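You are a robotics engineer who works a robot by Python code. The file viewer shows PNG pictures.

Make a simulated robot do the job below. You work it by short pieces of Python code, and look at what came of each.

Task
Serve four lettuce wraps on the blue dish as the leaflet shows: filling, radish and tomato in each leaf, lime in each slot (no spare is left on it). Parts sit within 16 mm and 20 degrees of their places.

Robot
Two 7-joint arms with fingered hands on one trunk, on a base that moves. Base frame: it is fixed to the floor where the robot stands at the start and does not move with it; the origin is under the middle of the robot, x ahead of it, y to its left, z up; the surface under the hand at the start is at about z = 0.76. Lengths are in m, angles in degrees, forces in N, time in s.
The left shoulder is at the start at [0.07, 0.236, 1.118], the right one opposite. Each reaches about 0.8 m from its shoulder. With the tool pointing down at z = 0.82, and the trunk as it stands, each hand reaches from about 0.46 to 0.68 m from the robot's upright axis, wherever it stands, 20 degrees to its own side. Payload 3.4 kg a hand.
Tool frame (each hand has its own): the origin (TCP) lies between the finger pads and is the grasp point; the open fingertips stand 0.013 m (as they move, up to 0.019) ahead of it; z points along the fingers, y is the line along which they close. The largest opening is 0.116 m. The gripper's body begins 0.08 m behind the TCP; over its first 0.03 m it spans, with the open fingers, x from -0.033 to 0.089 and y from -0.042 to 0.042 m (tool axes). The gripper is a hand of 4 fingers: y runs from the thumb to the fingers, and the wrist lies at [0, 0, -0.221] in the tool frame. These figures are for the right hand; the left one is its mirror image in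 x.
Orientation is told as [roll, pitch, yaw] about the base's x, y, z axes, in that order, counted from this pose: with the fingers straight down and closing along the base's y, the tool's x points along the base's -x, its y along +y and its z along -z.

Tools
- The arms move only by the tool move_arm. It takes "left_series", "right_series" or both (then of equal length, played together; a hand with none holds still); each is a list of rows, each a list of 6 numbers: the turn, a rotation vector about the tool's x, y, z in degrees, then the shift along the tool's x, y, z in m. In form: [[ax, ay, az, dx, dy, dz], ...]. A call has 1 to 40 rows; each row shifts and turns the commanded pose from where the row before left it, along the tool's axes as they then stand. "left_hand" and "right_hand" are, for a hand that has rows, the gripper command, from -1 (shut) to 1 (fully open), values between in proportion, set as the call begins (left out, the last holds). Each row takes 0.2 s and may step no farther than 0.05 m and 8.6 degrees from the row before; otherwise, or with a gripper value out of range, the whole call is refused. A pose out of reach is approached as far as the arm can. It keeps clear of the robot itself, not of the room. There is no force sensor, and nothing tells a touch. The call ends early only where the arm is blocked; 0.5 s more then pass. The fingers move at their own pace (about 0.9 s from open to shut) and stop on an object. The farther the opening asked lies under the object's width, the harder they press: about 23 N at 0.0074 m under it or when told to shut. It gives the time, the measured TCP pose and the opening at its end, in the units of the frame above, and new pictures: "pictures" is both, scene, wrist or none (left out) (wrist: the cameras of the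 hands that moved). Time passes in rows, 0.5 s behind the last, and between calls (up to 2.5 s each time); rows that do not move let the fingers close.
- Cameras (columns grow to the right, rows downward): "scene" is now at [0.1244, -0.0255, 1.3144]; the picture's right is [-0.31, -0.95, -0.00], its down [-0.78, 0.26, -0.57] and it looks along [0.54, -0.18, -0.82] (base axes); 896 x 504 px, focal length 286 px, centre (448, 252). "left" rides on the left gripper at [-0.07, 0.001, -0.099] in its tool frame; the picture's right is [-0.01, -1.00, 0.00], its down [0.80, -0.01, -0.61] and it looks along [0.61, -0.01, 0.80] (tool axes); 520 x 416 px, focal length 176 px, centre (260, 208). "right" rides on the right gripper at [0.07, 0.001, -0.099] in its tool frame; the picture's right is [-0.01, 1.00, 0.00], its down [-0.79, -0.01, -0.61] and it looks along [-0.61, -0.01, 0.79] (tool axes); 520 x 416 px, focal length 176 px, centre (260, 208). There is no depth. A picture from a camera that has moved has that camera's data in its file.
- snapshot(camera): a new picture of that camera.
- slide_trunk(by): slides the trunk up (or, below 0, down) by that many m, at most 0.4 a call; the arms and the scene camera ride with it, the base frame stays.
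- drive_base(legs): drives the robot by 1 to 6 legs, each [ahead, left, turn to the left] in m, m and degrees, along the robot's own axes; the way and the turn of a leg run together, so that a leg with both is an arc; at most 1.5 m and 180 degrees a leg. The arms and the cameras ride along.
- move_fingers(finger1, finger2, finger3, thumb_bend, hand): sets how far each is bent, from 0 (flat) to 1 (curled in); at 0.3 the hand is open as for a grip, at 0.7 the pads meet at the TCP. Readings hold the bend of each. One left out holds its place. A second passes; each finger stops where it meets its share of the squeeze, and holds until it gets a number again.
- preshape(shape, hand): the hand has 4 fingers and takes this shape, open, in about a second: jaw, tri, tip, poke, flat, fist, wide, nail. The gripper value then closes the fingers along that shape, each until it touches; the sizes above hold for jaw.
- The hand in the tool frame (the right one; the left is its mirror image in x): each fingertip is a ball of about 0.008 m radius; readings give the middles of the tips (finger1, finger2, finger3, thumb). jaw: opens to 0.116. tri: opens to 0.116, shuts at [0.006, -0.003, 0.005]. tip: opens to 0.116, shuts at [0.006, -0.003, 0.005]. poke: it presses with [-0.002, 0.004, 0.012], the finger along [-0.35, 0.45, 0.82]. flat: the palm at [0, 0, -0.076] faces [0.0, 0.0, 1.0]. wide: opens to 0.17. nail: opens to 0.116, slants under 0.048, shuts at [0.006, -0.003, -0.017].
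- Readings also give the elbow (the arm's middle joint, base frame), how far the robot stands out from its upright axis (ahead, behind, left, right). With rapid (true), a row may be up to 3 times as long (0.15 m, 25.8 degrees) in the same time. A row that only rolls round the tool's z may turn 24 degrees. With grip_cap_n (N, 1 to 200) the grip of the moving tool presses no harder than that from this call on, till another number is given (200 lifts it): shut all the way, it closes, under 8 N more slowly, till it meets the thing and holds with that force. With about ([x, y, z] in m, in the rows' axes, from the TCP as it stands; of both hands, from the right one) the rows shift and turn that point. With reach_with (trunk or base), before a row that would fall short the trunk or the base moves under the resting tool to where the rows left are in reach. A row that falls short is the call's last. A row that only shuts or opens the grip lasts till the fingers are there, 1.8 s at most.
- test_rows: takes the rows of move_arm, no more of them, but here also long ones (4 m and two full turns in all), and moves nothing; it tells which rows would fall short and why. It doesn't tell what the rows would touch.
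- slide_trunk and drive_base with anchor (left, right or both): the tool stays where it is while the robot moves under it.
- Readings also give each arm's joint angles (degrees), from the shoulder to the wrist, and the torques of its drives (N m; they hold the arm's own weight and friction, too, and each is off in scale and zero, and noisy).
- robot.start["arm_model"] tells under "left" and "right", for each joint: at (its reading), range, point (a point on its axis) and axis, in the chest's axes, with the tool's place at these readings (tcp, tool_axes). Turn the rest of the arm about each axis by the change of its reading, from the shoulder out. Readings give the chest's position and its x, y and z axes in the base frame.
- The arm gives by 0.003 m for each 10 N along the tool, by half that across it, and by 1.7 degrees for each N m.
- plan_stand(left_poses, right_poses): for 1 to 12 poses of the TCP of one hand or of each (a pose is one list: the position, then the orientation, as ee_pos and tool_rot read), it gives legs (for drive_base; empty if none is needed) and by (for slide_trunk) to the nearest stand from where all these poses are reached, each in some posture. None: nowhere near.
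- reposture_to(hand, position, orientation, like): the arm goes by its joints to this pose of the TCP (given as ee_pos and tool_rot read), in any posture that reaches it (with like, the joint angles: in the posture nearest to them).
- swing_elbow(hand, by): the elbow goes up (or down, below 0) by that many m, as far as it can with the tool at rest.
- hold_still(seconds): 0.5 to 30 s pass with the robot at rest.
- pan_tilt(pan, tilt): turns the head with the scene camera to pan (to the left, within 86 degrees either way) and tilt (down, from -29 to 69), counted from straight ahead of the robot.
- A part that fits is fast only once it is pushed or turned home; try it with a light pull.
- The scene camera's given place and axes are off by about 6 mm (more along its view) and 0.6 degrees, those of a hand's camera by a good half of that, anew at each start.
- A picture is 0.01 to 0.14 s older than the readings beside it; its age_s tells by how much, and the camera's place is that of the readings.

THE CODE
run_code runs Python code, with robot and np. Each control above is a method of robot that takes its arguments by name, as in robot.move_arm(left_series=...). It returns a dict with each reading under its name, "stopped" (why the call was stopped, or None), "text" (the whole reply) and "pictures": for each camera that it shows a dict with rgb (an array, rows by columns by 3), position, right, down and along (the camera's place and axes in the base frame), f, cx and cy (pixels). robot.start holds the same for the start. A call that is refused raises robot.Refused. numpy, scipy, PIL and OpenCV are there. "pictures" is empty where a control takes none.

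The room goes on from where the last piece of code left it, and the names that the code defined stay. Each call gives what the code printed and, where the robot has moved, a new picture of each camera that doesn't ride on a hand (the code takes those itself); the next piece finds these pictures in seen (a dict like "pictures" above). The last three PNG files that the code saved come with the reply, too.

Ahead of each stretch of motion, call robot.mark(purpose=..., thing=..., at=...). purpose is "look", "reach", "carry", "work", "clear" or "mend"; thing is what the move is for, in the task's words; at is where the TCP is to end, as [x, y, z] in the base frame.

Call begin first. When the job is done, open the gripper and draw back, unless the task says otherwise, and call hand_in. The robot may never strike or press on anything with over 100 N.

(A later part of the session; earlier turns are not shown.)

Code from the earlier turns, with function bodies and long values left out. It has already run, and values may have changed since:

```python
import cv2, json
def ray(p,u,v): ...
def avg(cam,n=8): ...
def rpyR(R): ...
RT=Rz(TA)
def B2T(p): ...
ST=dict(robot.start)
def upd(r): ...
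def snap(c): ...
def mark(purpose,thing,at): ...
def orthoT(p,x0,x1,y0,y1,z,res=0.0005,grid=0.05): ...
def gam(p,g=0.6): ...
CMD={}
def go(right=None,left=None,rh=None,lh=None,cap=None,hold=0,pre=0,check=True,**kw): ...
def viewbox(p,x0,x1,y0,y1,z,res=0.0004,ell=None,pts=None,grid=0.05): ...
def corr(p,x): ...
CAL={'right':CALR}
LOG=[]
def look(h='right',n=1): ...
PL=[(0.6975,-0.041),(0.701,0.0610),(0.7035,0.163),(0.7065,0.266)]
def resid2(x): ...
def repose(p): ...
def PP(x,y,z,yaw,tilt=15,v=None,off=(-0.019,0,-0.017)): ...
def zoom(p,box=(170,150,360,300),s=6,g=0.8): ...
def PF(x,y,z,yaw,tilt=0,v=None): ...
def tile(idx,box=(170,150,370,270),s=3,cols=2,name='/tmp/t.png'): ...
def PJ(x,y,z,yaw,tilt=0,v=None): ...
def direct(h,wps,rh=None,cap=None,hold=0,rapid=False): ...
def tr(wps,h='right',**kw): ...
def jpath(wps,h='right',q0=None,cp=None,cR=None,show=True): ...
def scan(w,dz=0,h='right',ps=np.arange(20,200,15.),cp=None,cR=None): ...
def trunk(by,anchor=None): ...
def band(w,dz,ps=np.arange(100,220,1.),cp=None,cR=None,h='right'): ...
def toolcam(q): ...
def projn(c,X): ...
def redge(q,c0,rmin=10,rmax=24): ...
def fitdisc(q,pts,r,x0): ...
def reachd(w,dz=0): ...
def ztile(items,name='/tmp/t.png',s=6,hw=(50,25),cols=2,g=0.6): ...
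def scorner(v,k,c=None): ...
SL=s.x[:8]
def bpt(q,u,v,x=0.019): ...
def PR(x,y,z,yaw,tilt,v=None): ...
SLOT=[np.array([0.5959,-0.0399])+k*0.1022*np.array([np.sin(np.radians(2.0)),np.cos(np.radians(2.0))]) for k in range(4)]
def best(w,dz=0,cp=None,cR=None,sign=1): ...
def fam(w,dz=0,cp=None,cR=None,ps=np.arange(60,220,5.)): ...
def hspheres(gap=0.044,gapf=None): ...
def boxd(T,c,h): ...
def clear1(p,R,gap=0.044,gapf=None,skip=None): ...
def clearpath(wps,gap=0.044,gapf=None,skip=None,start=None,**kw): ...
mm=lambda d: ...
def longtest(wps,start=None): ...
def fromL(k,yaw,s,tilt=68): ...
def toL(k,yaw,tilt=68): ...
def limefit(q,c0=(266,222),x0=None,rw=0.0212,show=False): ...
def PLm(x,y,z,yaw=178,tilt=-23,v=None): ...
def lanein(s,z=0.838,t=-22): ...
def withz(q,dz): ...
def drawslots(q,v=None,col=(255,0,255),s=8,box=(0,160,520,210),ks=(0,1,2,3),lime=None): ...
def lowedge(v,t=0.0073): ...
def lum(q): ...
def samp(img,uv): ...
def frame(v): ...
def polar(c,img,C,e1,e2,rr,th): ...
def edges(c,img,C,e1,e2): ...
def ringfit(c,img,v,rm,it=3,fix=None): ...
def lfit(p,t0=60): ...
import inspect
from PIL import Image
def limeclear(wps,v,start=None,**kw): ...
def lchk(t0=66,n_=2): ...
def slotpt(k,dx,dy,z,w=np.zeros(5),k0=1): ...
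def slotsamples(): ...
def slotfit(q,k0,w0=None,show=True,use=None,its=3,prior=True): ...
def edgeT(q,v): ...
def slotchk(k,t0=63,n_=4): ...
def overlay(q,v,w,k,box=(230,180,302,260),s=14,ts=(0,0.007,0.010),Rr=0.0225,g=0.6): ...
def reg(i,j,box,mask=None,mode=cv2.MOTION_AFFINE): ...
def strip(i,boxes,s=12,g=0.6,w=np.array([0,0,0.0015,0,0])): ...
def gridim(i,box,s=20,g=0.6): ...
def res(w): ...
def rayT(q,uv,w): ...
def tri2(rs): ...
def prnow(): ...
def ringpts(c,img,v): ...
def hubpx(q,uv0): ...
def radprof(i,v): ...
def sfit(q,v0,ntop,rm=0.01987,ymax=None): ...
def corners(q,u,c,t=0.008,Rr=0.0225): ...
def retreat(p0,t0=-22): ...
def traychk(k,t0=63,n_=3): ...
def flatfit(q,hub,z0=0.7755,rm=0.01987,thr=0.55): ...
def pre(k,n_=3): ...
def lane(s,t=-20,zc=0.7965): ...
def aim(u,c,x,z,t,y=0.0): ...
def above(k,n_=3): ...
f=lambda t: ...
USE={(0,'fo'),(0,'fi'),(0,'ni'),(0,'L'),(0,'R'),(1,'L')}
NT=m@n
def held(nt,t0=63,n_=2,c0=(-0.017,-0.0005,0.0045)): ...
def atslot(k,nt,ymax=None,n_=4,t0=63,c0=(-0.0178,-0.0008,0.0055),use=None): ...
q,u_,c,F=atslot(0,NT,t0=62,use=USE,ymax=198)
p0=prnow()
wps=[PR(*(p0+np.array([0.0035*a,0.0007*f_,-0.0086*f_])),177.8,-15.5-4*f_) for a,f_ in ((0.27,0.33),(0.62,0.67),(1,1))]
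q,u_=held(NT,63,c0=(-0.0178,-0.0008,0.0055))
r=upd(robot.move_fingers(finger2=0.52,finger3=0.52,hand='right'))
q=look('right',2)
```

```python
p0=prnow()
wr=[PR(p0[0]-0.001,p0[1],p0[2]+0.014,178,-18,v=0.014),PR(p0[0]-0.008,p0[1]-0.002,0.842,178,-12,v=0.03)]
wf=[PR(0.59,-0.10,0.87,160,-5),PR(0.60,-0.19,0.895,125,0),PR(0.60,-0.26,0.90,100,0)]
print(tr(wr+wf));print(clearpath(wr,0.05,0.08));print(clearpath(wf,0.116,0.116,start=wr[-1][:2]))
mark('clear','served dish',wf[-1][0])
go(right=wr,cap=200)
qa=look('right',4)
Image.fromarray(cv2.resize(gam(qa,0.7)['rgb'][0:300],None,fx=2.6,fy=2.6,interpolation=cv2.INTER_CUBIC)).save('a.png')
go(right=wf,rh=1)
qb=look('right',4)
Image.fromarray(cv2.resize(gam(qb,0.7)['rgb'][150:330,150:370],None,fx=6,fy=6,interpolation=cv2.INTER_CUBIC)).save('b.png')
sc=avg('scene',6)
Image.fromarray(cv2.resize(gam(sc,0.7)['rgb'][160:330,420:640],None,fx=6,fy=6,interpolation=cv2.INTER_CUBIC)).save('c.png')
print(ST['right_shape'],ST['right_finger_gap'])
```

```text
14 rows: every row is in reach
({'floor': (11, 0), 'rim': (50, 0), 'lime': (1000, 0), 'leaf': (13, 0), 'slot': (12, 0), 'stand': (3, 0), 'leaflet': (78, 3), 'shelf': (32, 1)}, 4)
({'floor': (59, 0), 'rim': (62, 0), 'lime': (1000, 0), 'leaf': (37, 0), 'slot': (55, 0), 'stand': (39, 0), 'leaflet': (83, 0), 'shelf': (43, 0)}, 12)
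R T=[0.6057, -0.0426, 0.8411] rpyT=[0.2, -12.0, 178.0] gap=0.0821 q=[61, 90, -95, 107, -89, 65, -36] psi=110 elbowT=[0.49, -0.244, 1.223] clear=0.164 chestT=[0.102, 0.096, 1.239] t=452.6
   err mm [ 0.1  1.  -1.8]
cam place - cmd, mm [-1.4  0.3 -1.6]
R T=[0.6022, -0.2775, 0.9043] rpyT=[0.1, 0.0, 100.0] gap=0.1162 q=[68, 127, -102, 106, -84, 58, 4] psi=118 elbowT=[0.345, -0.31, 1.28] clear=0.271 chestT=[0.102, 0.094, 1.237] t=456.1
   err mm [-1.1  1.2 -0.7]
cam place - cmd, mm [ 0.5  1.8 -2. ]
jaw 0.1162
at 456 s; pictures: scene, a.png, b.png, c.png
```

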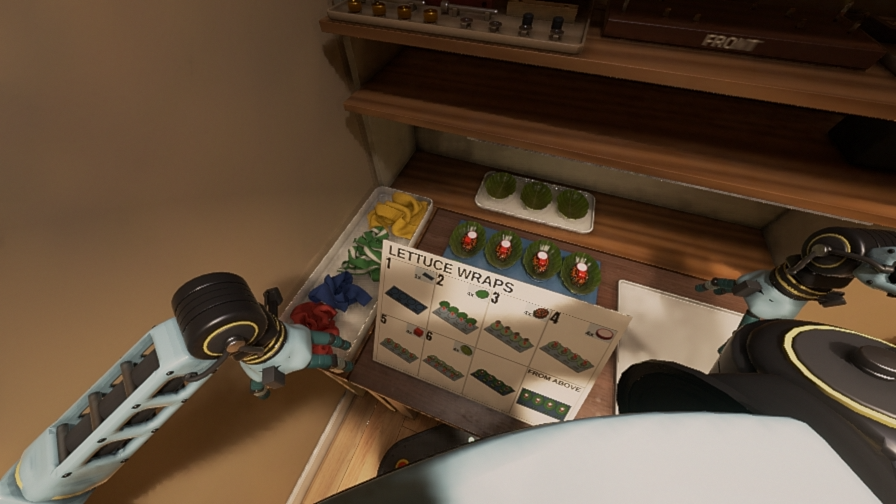

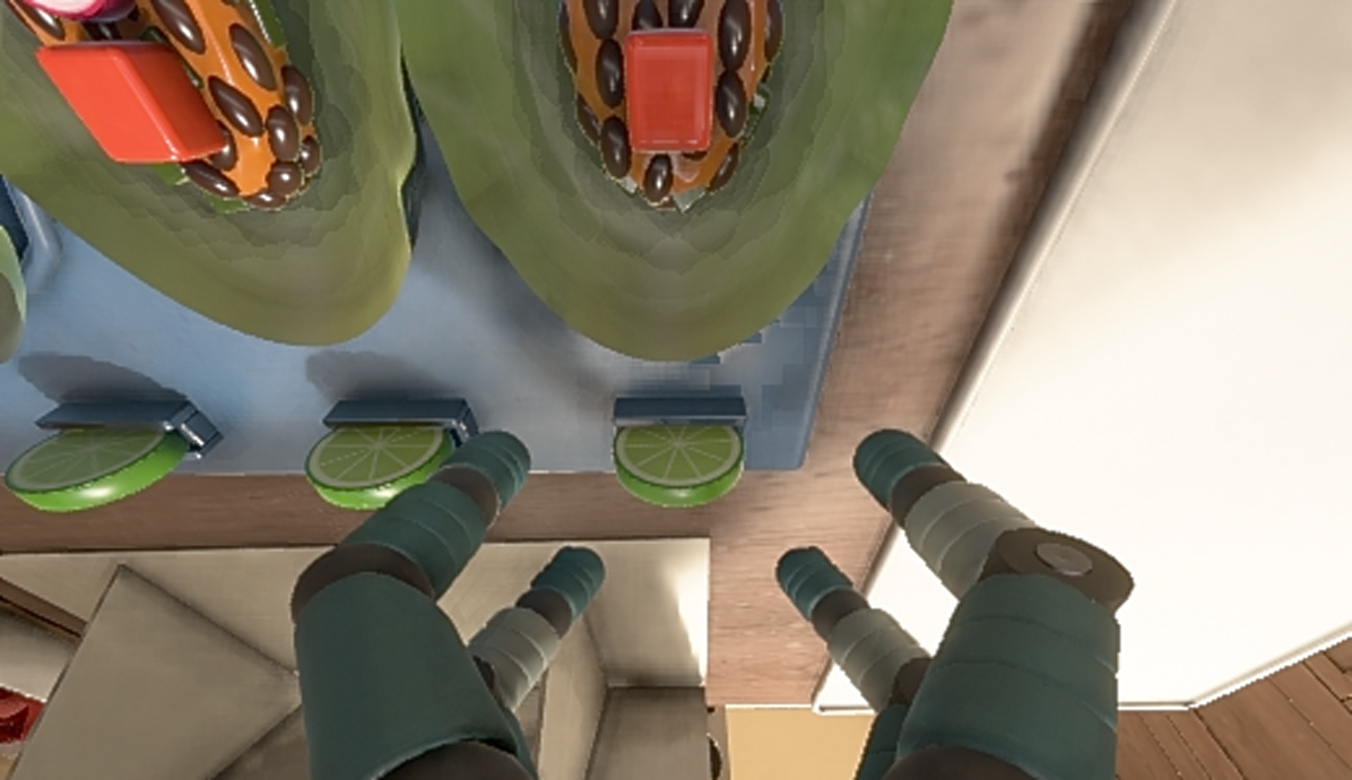

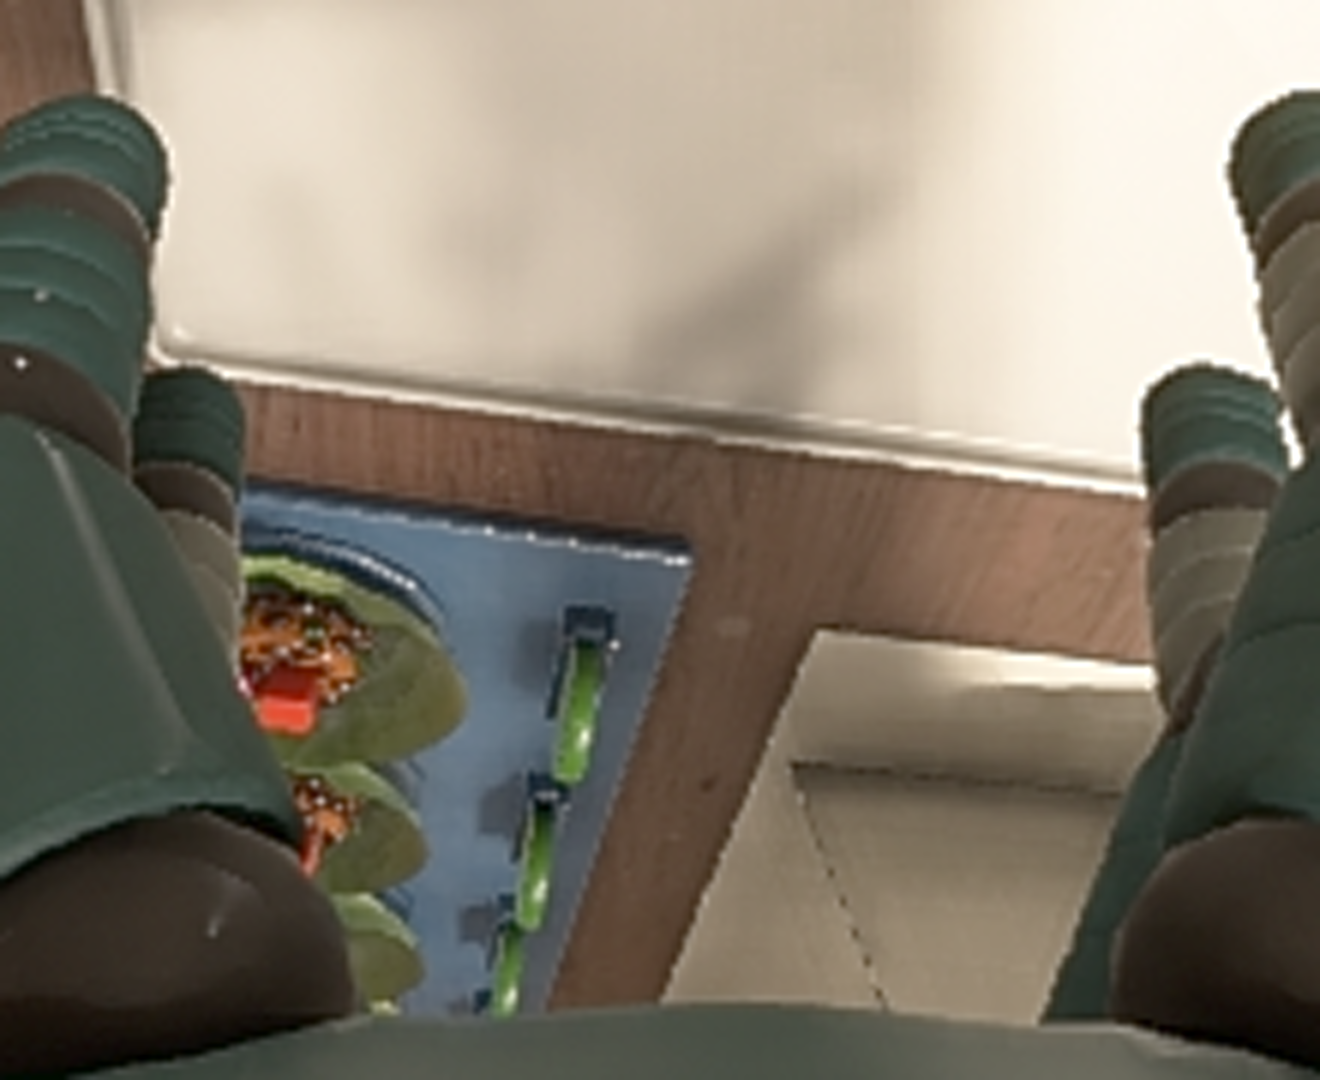

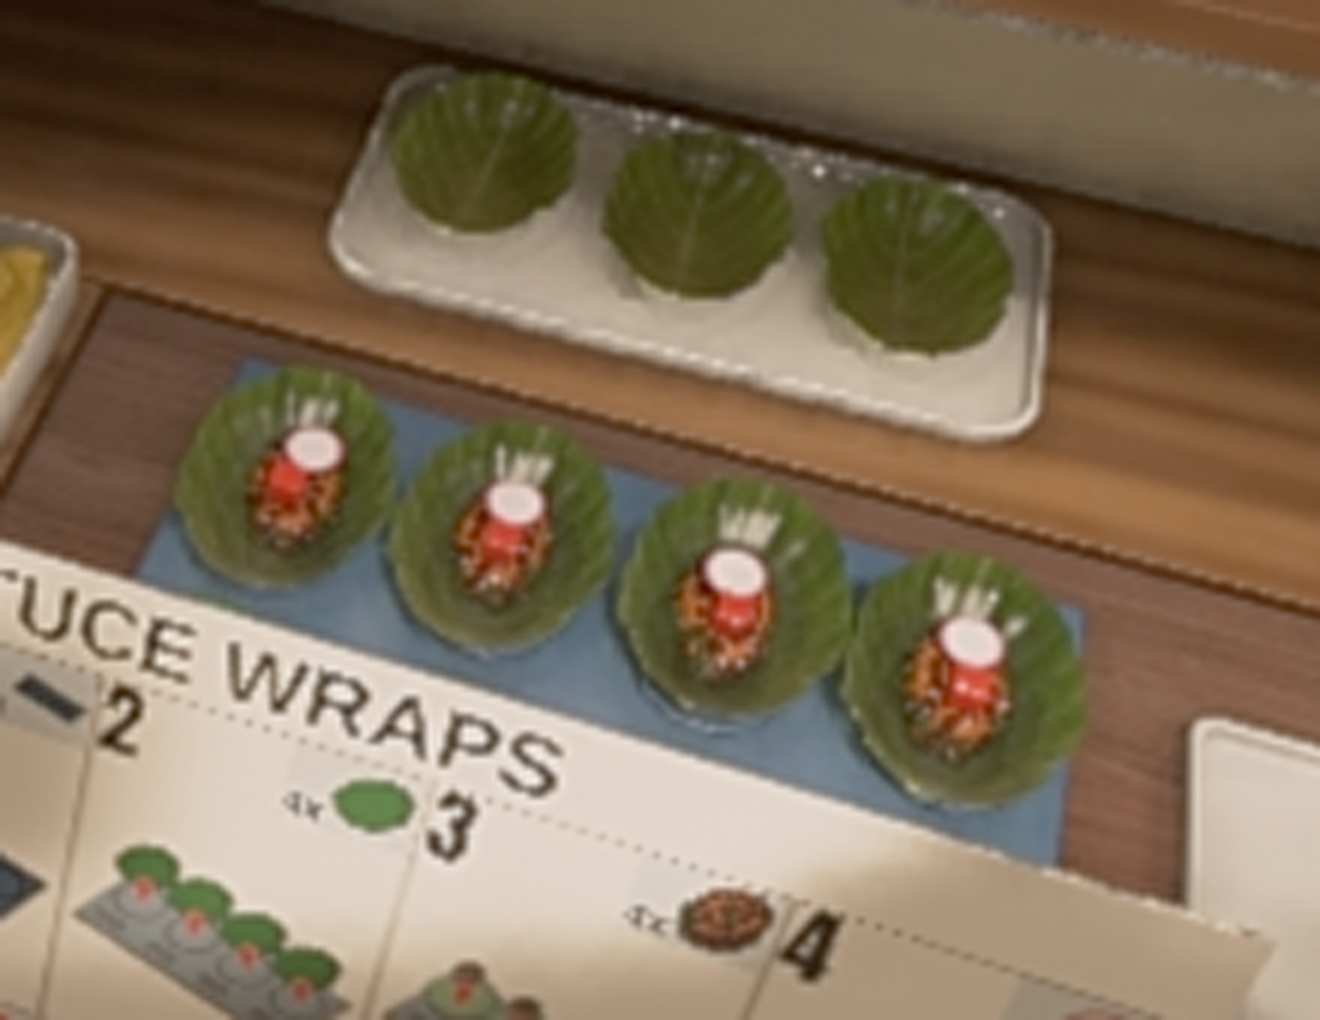

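```python
print(CAL.keys());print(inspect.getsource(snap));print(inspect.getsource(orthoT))
s2=corr(sc,CAL['scene']) if 'scene' in CAL else sc
im=viewbox(gam(s2,0.6),0.56,0.80,-0.11,0.34,0.797,res=0.00033,ell=[(c[0],c[1],0.062,0.049,-2) for c in PL],pts=list(PL))
Image.fromarray(im).save('a.png')
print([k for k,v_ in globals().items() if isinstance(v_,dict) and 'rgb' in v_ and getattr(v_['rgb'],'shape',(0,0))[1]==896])
```

```text
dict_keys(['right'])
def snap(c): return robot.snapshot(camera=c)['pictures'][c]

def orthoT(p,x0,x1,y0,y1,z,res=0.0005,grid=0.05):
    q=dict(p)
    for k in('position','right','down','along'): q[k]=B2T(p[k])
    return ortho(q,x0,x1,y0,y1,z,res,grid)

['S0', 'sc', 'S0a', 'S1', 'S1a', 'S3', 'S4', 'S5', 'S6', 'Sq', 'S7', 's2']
at 456 s; pictures: a.png
```

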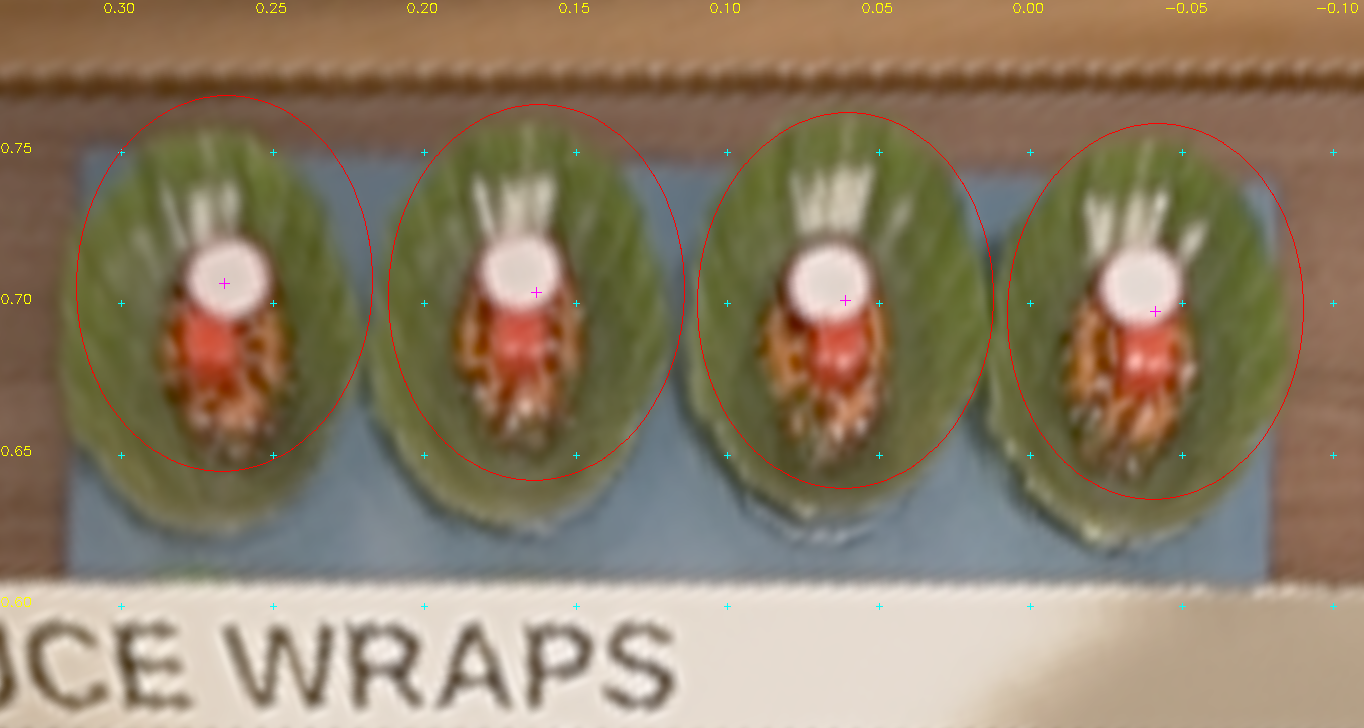

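```python
w0=np.array([-0.0008,0.0003,0.0019]);rays={k:[] for k in range(4)}
for i in range(121,len(LOG)):
    q=LOG[i];P,R=q['cmd'];pr=B2T(P+R@np.array([-0.019,0,0.005]));rp=rpyR(RT.T@R)
    if abs(abs(rp[2])-178)>3: continue
    k=int(np.argmin([abs(pr[1]-s[1]) for s in SLOT]))
    if abs(pr[1]-SLOT[k][1])>0.008: continue
    a=q['rgb'].astype(float);r0=int(projn(q,slotpt(k,0.008,0,SL[7],np.r_[w0,0,0],k))[0][1])
    g=(a[:r0,245:285,1]-a[:r0,245:285,2])/(a[:r0,245:285,1]+a[:r0,245:285,2]+1)>0.13
    rows=np.where(g.mean(1)>0.3)[0];row=rows[rows>90].max()+1
    if row>=r0-1: continue
    rays[k].append((i,B2T(q['position'])-w0,B2T(ray(q,265,row))))
for k in range(4):
    A=[];b=[]
    for i,o,d in rays[k]:
        nn=np.array([-d[2],d[0]]);nn/=np.linalg.norm(nn);A.append(nn);b.append(nn@o[[0,2]])
    X,res_,_,_=np.linalg.lstsq(np.array(A),np.array(b),rcond=None)
    print('leaf',k+1,len(A),'views; near tip %.1f mm past the slot, z %.4f'%(1000*(X[0]-SLOT[k][0]),X[1]),'rms %.2f'%(1000*np.sqrt(np.mean((np.array(A)@X-b)**2))),' seat centre %.1f past the slot'%(1000*(PL[k][0]-SLOT[k][0])))
for nm in ('S0a','S1a'):
    pass
Image.fromarray(np.vstack([viewbox(gam(globals()[nm],0.6),0.60,0.78,-0.11,0.34,0.776,res=0.0004,pts=list(PL)) for nm in ('S0a','S1a')])).save('a.png')
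Image.fromarray(np.vstack([viewbox(gam(globals()[nm],0.6),0.60,0.78,-0.11,0.34,0.797,res=0.0004,pts=list(PL)) for nm in ('S7','sc')])).save('b.png')
```

```text
leaf 1 9 views; near tip 34.2 mm past the slot, z 0.7951 rms 0.51  seat centre 101.6 past the slot
leaf 2 9 views; near tip 39.4 mm past the slot, z 0.7952 rms 0.44  seat centre 101.5 past the slot
leaf 3 6 views; near tip 33.5 mm past the slot, z 0.7953 rms 0.12  seat centre 100.5 past the slot
leaf 4 5 views; near tip 24.7 mm past the slot, z 0.7938 rms 0.26  seat centre 99.9 past the slot
at 456 s; pictures: a.png, b.png
```

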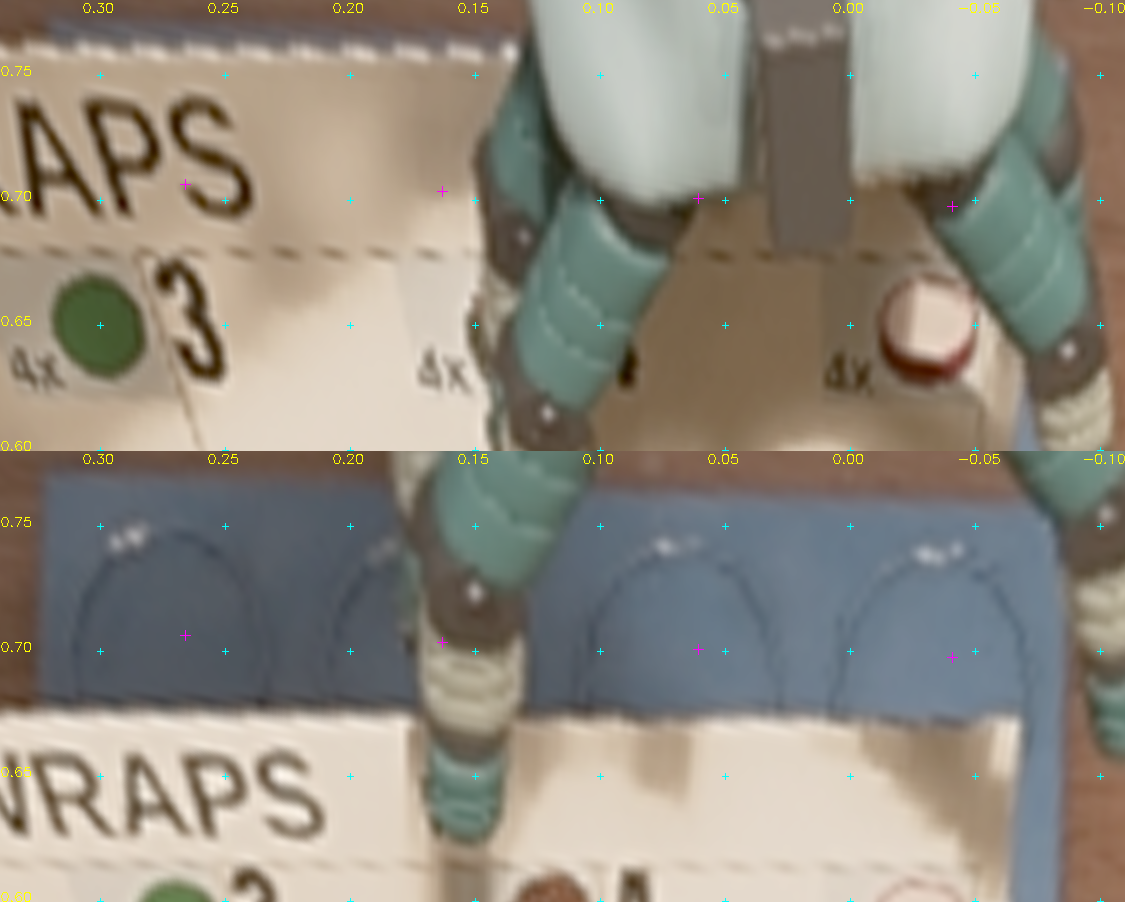

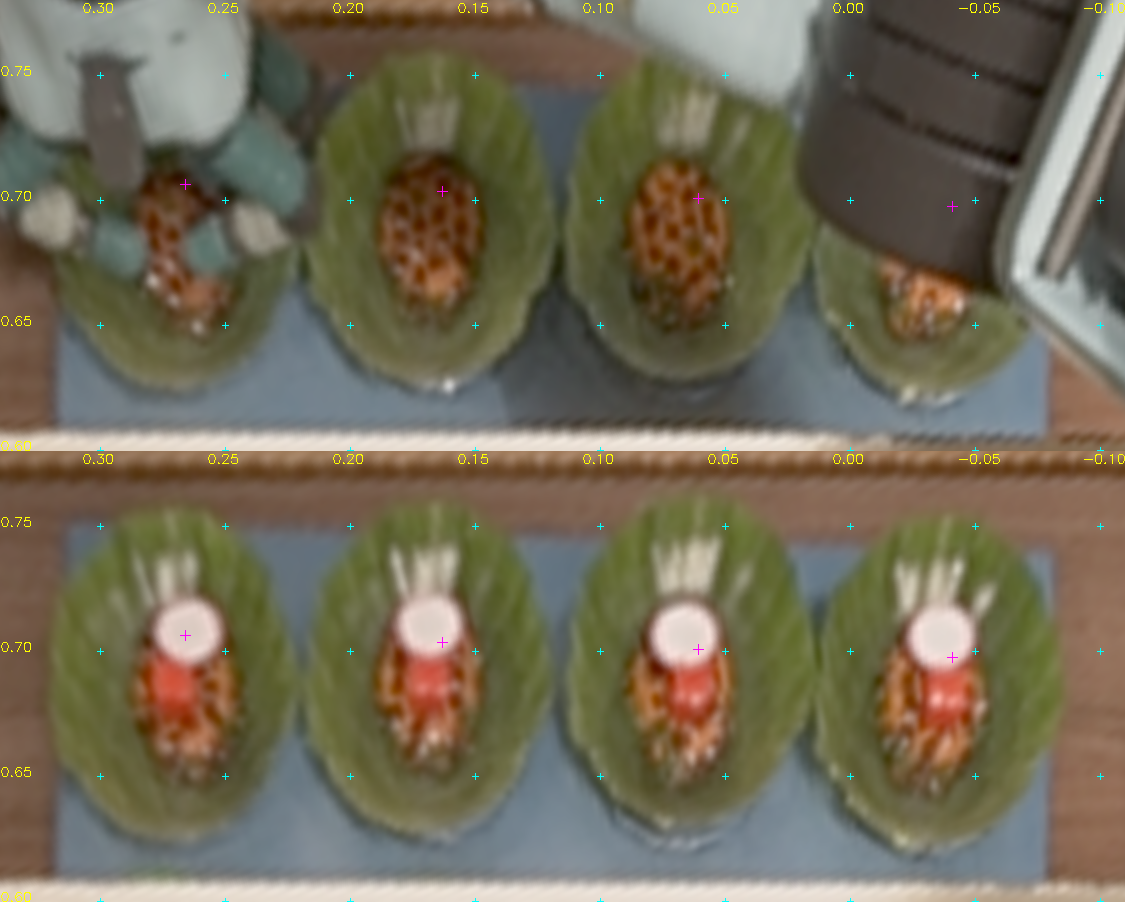

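Request:
hand_in()

```text
Handed in.
```

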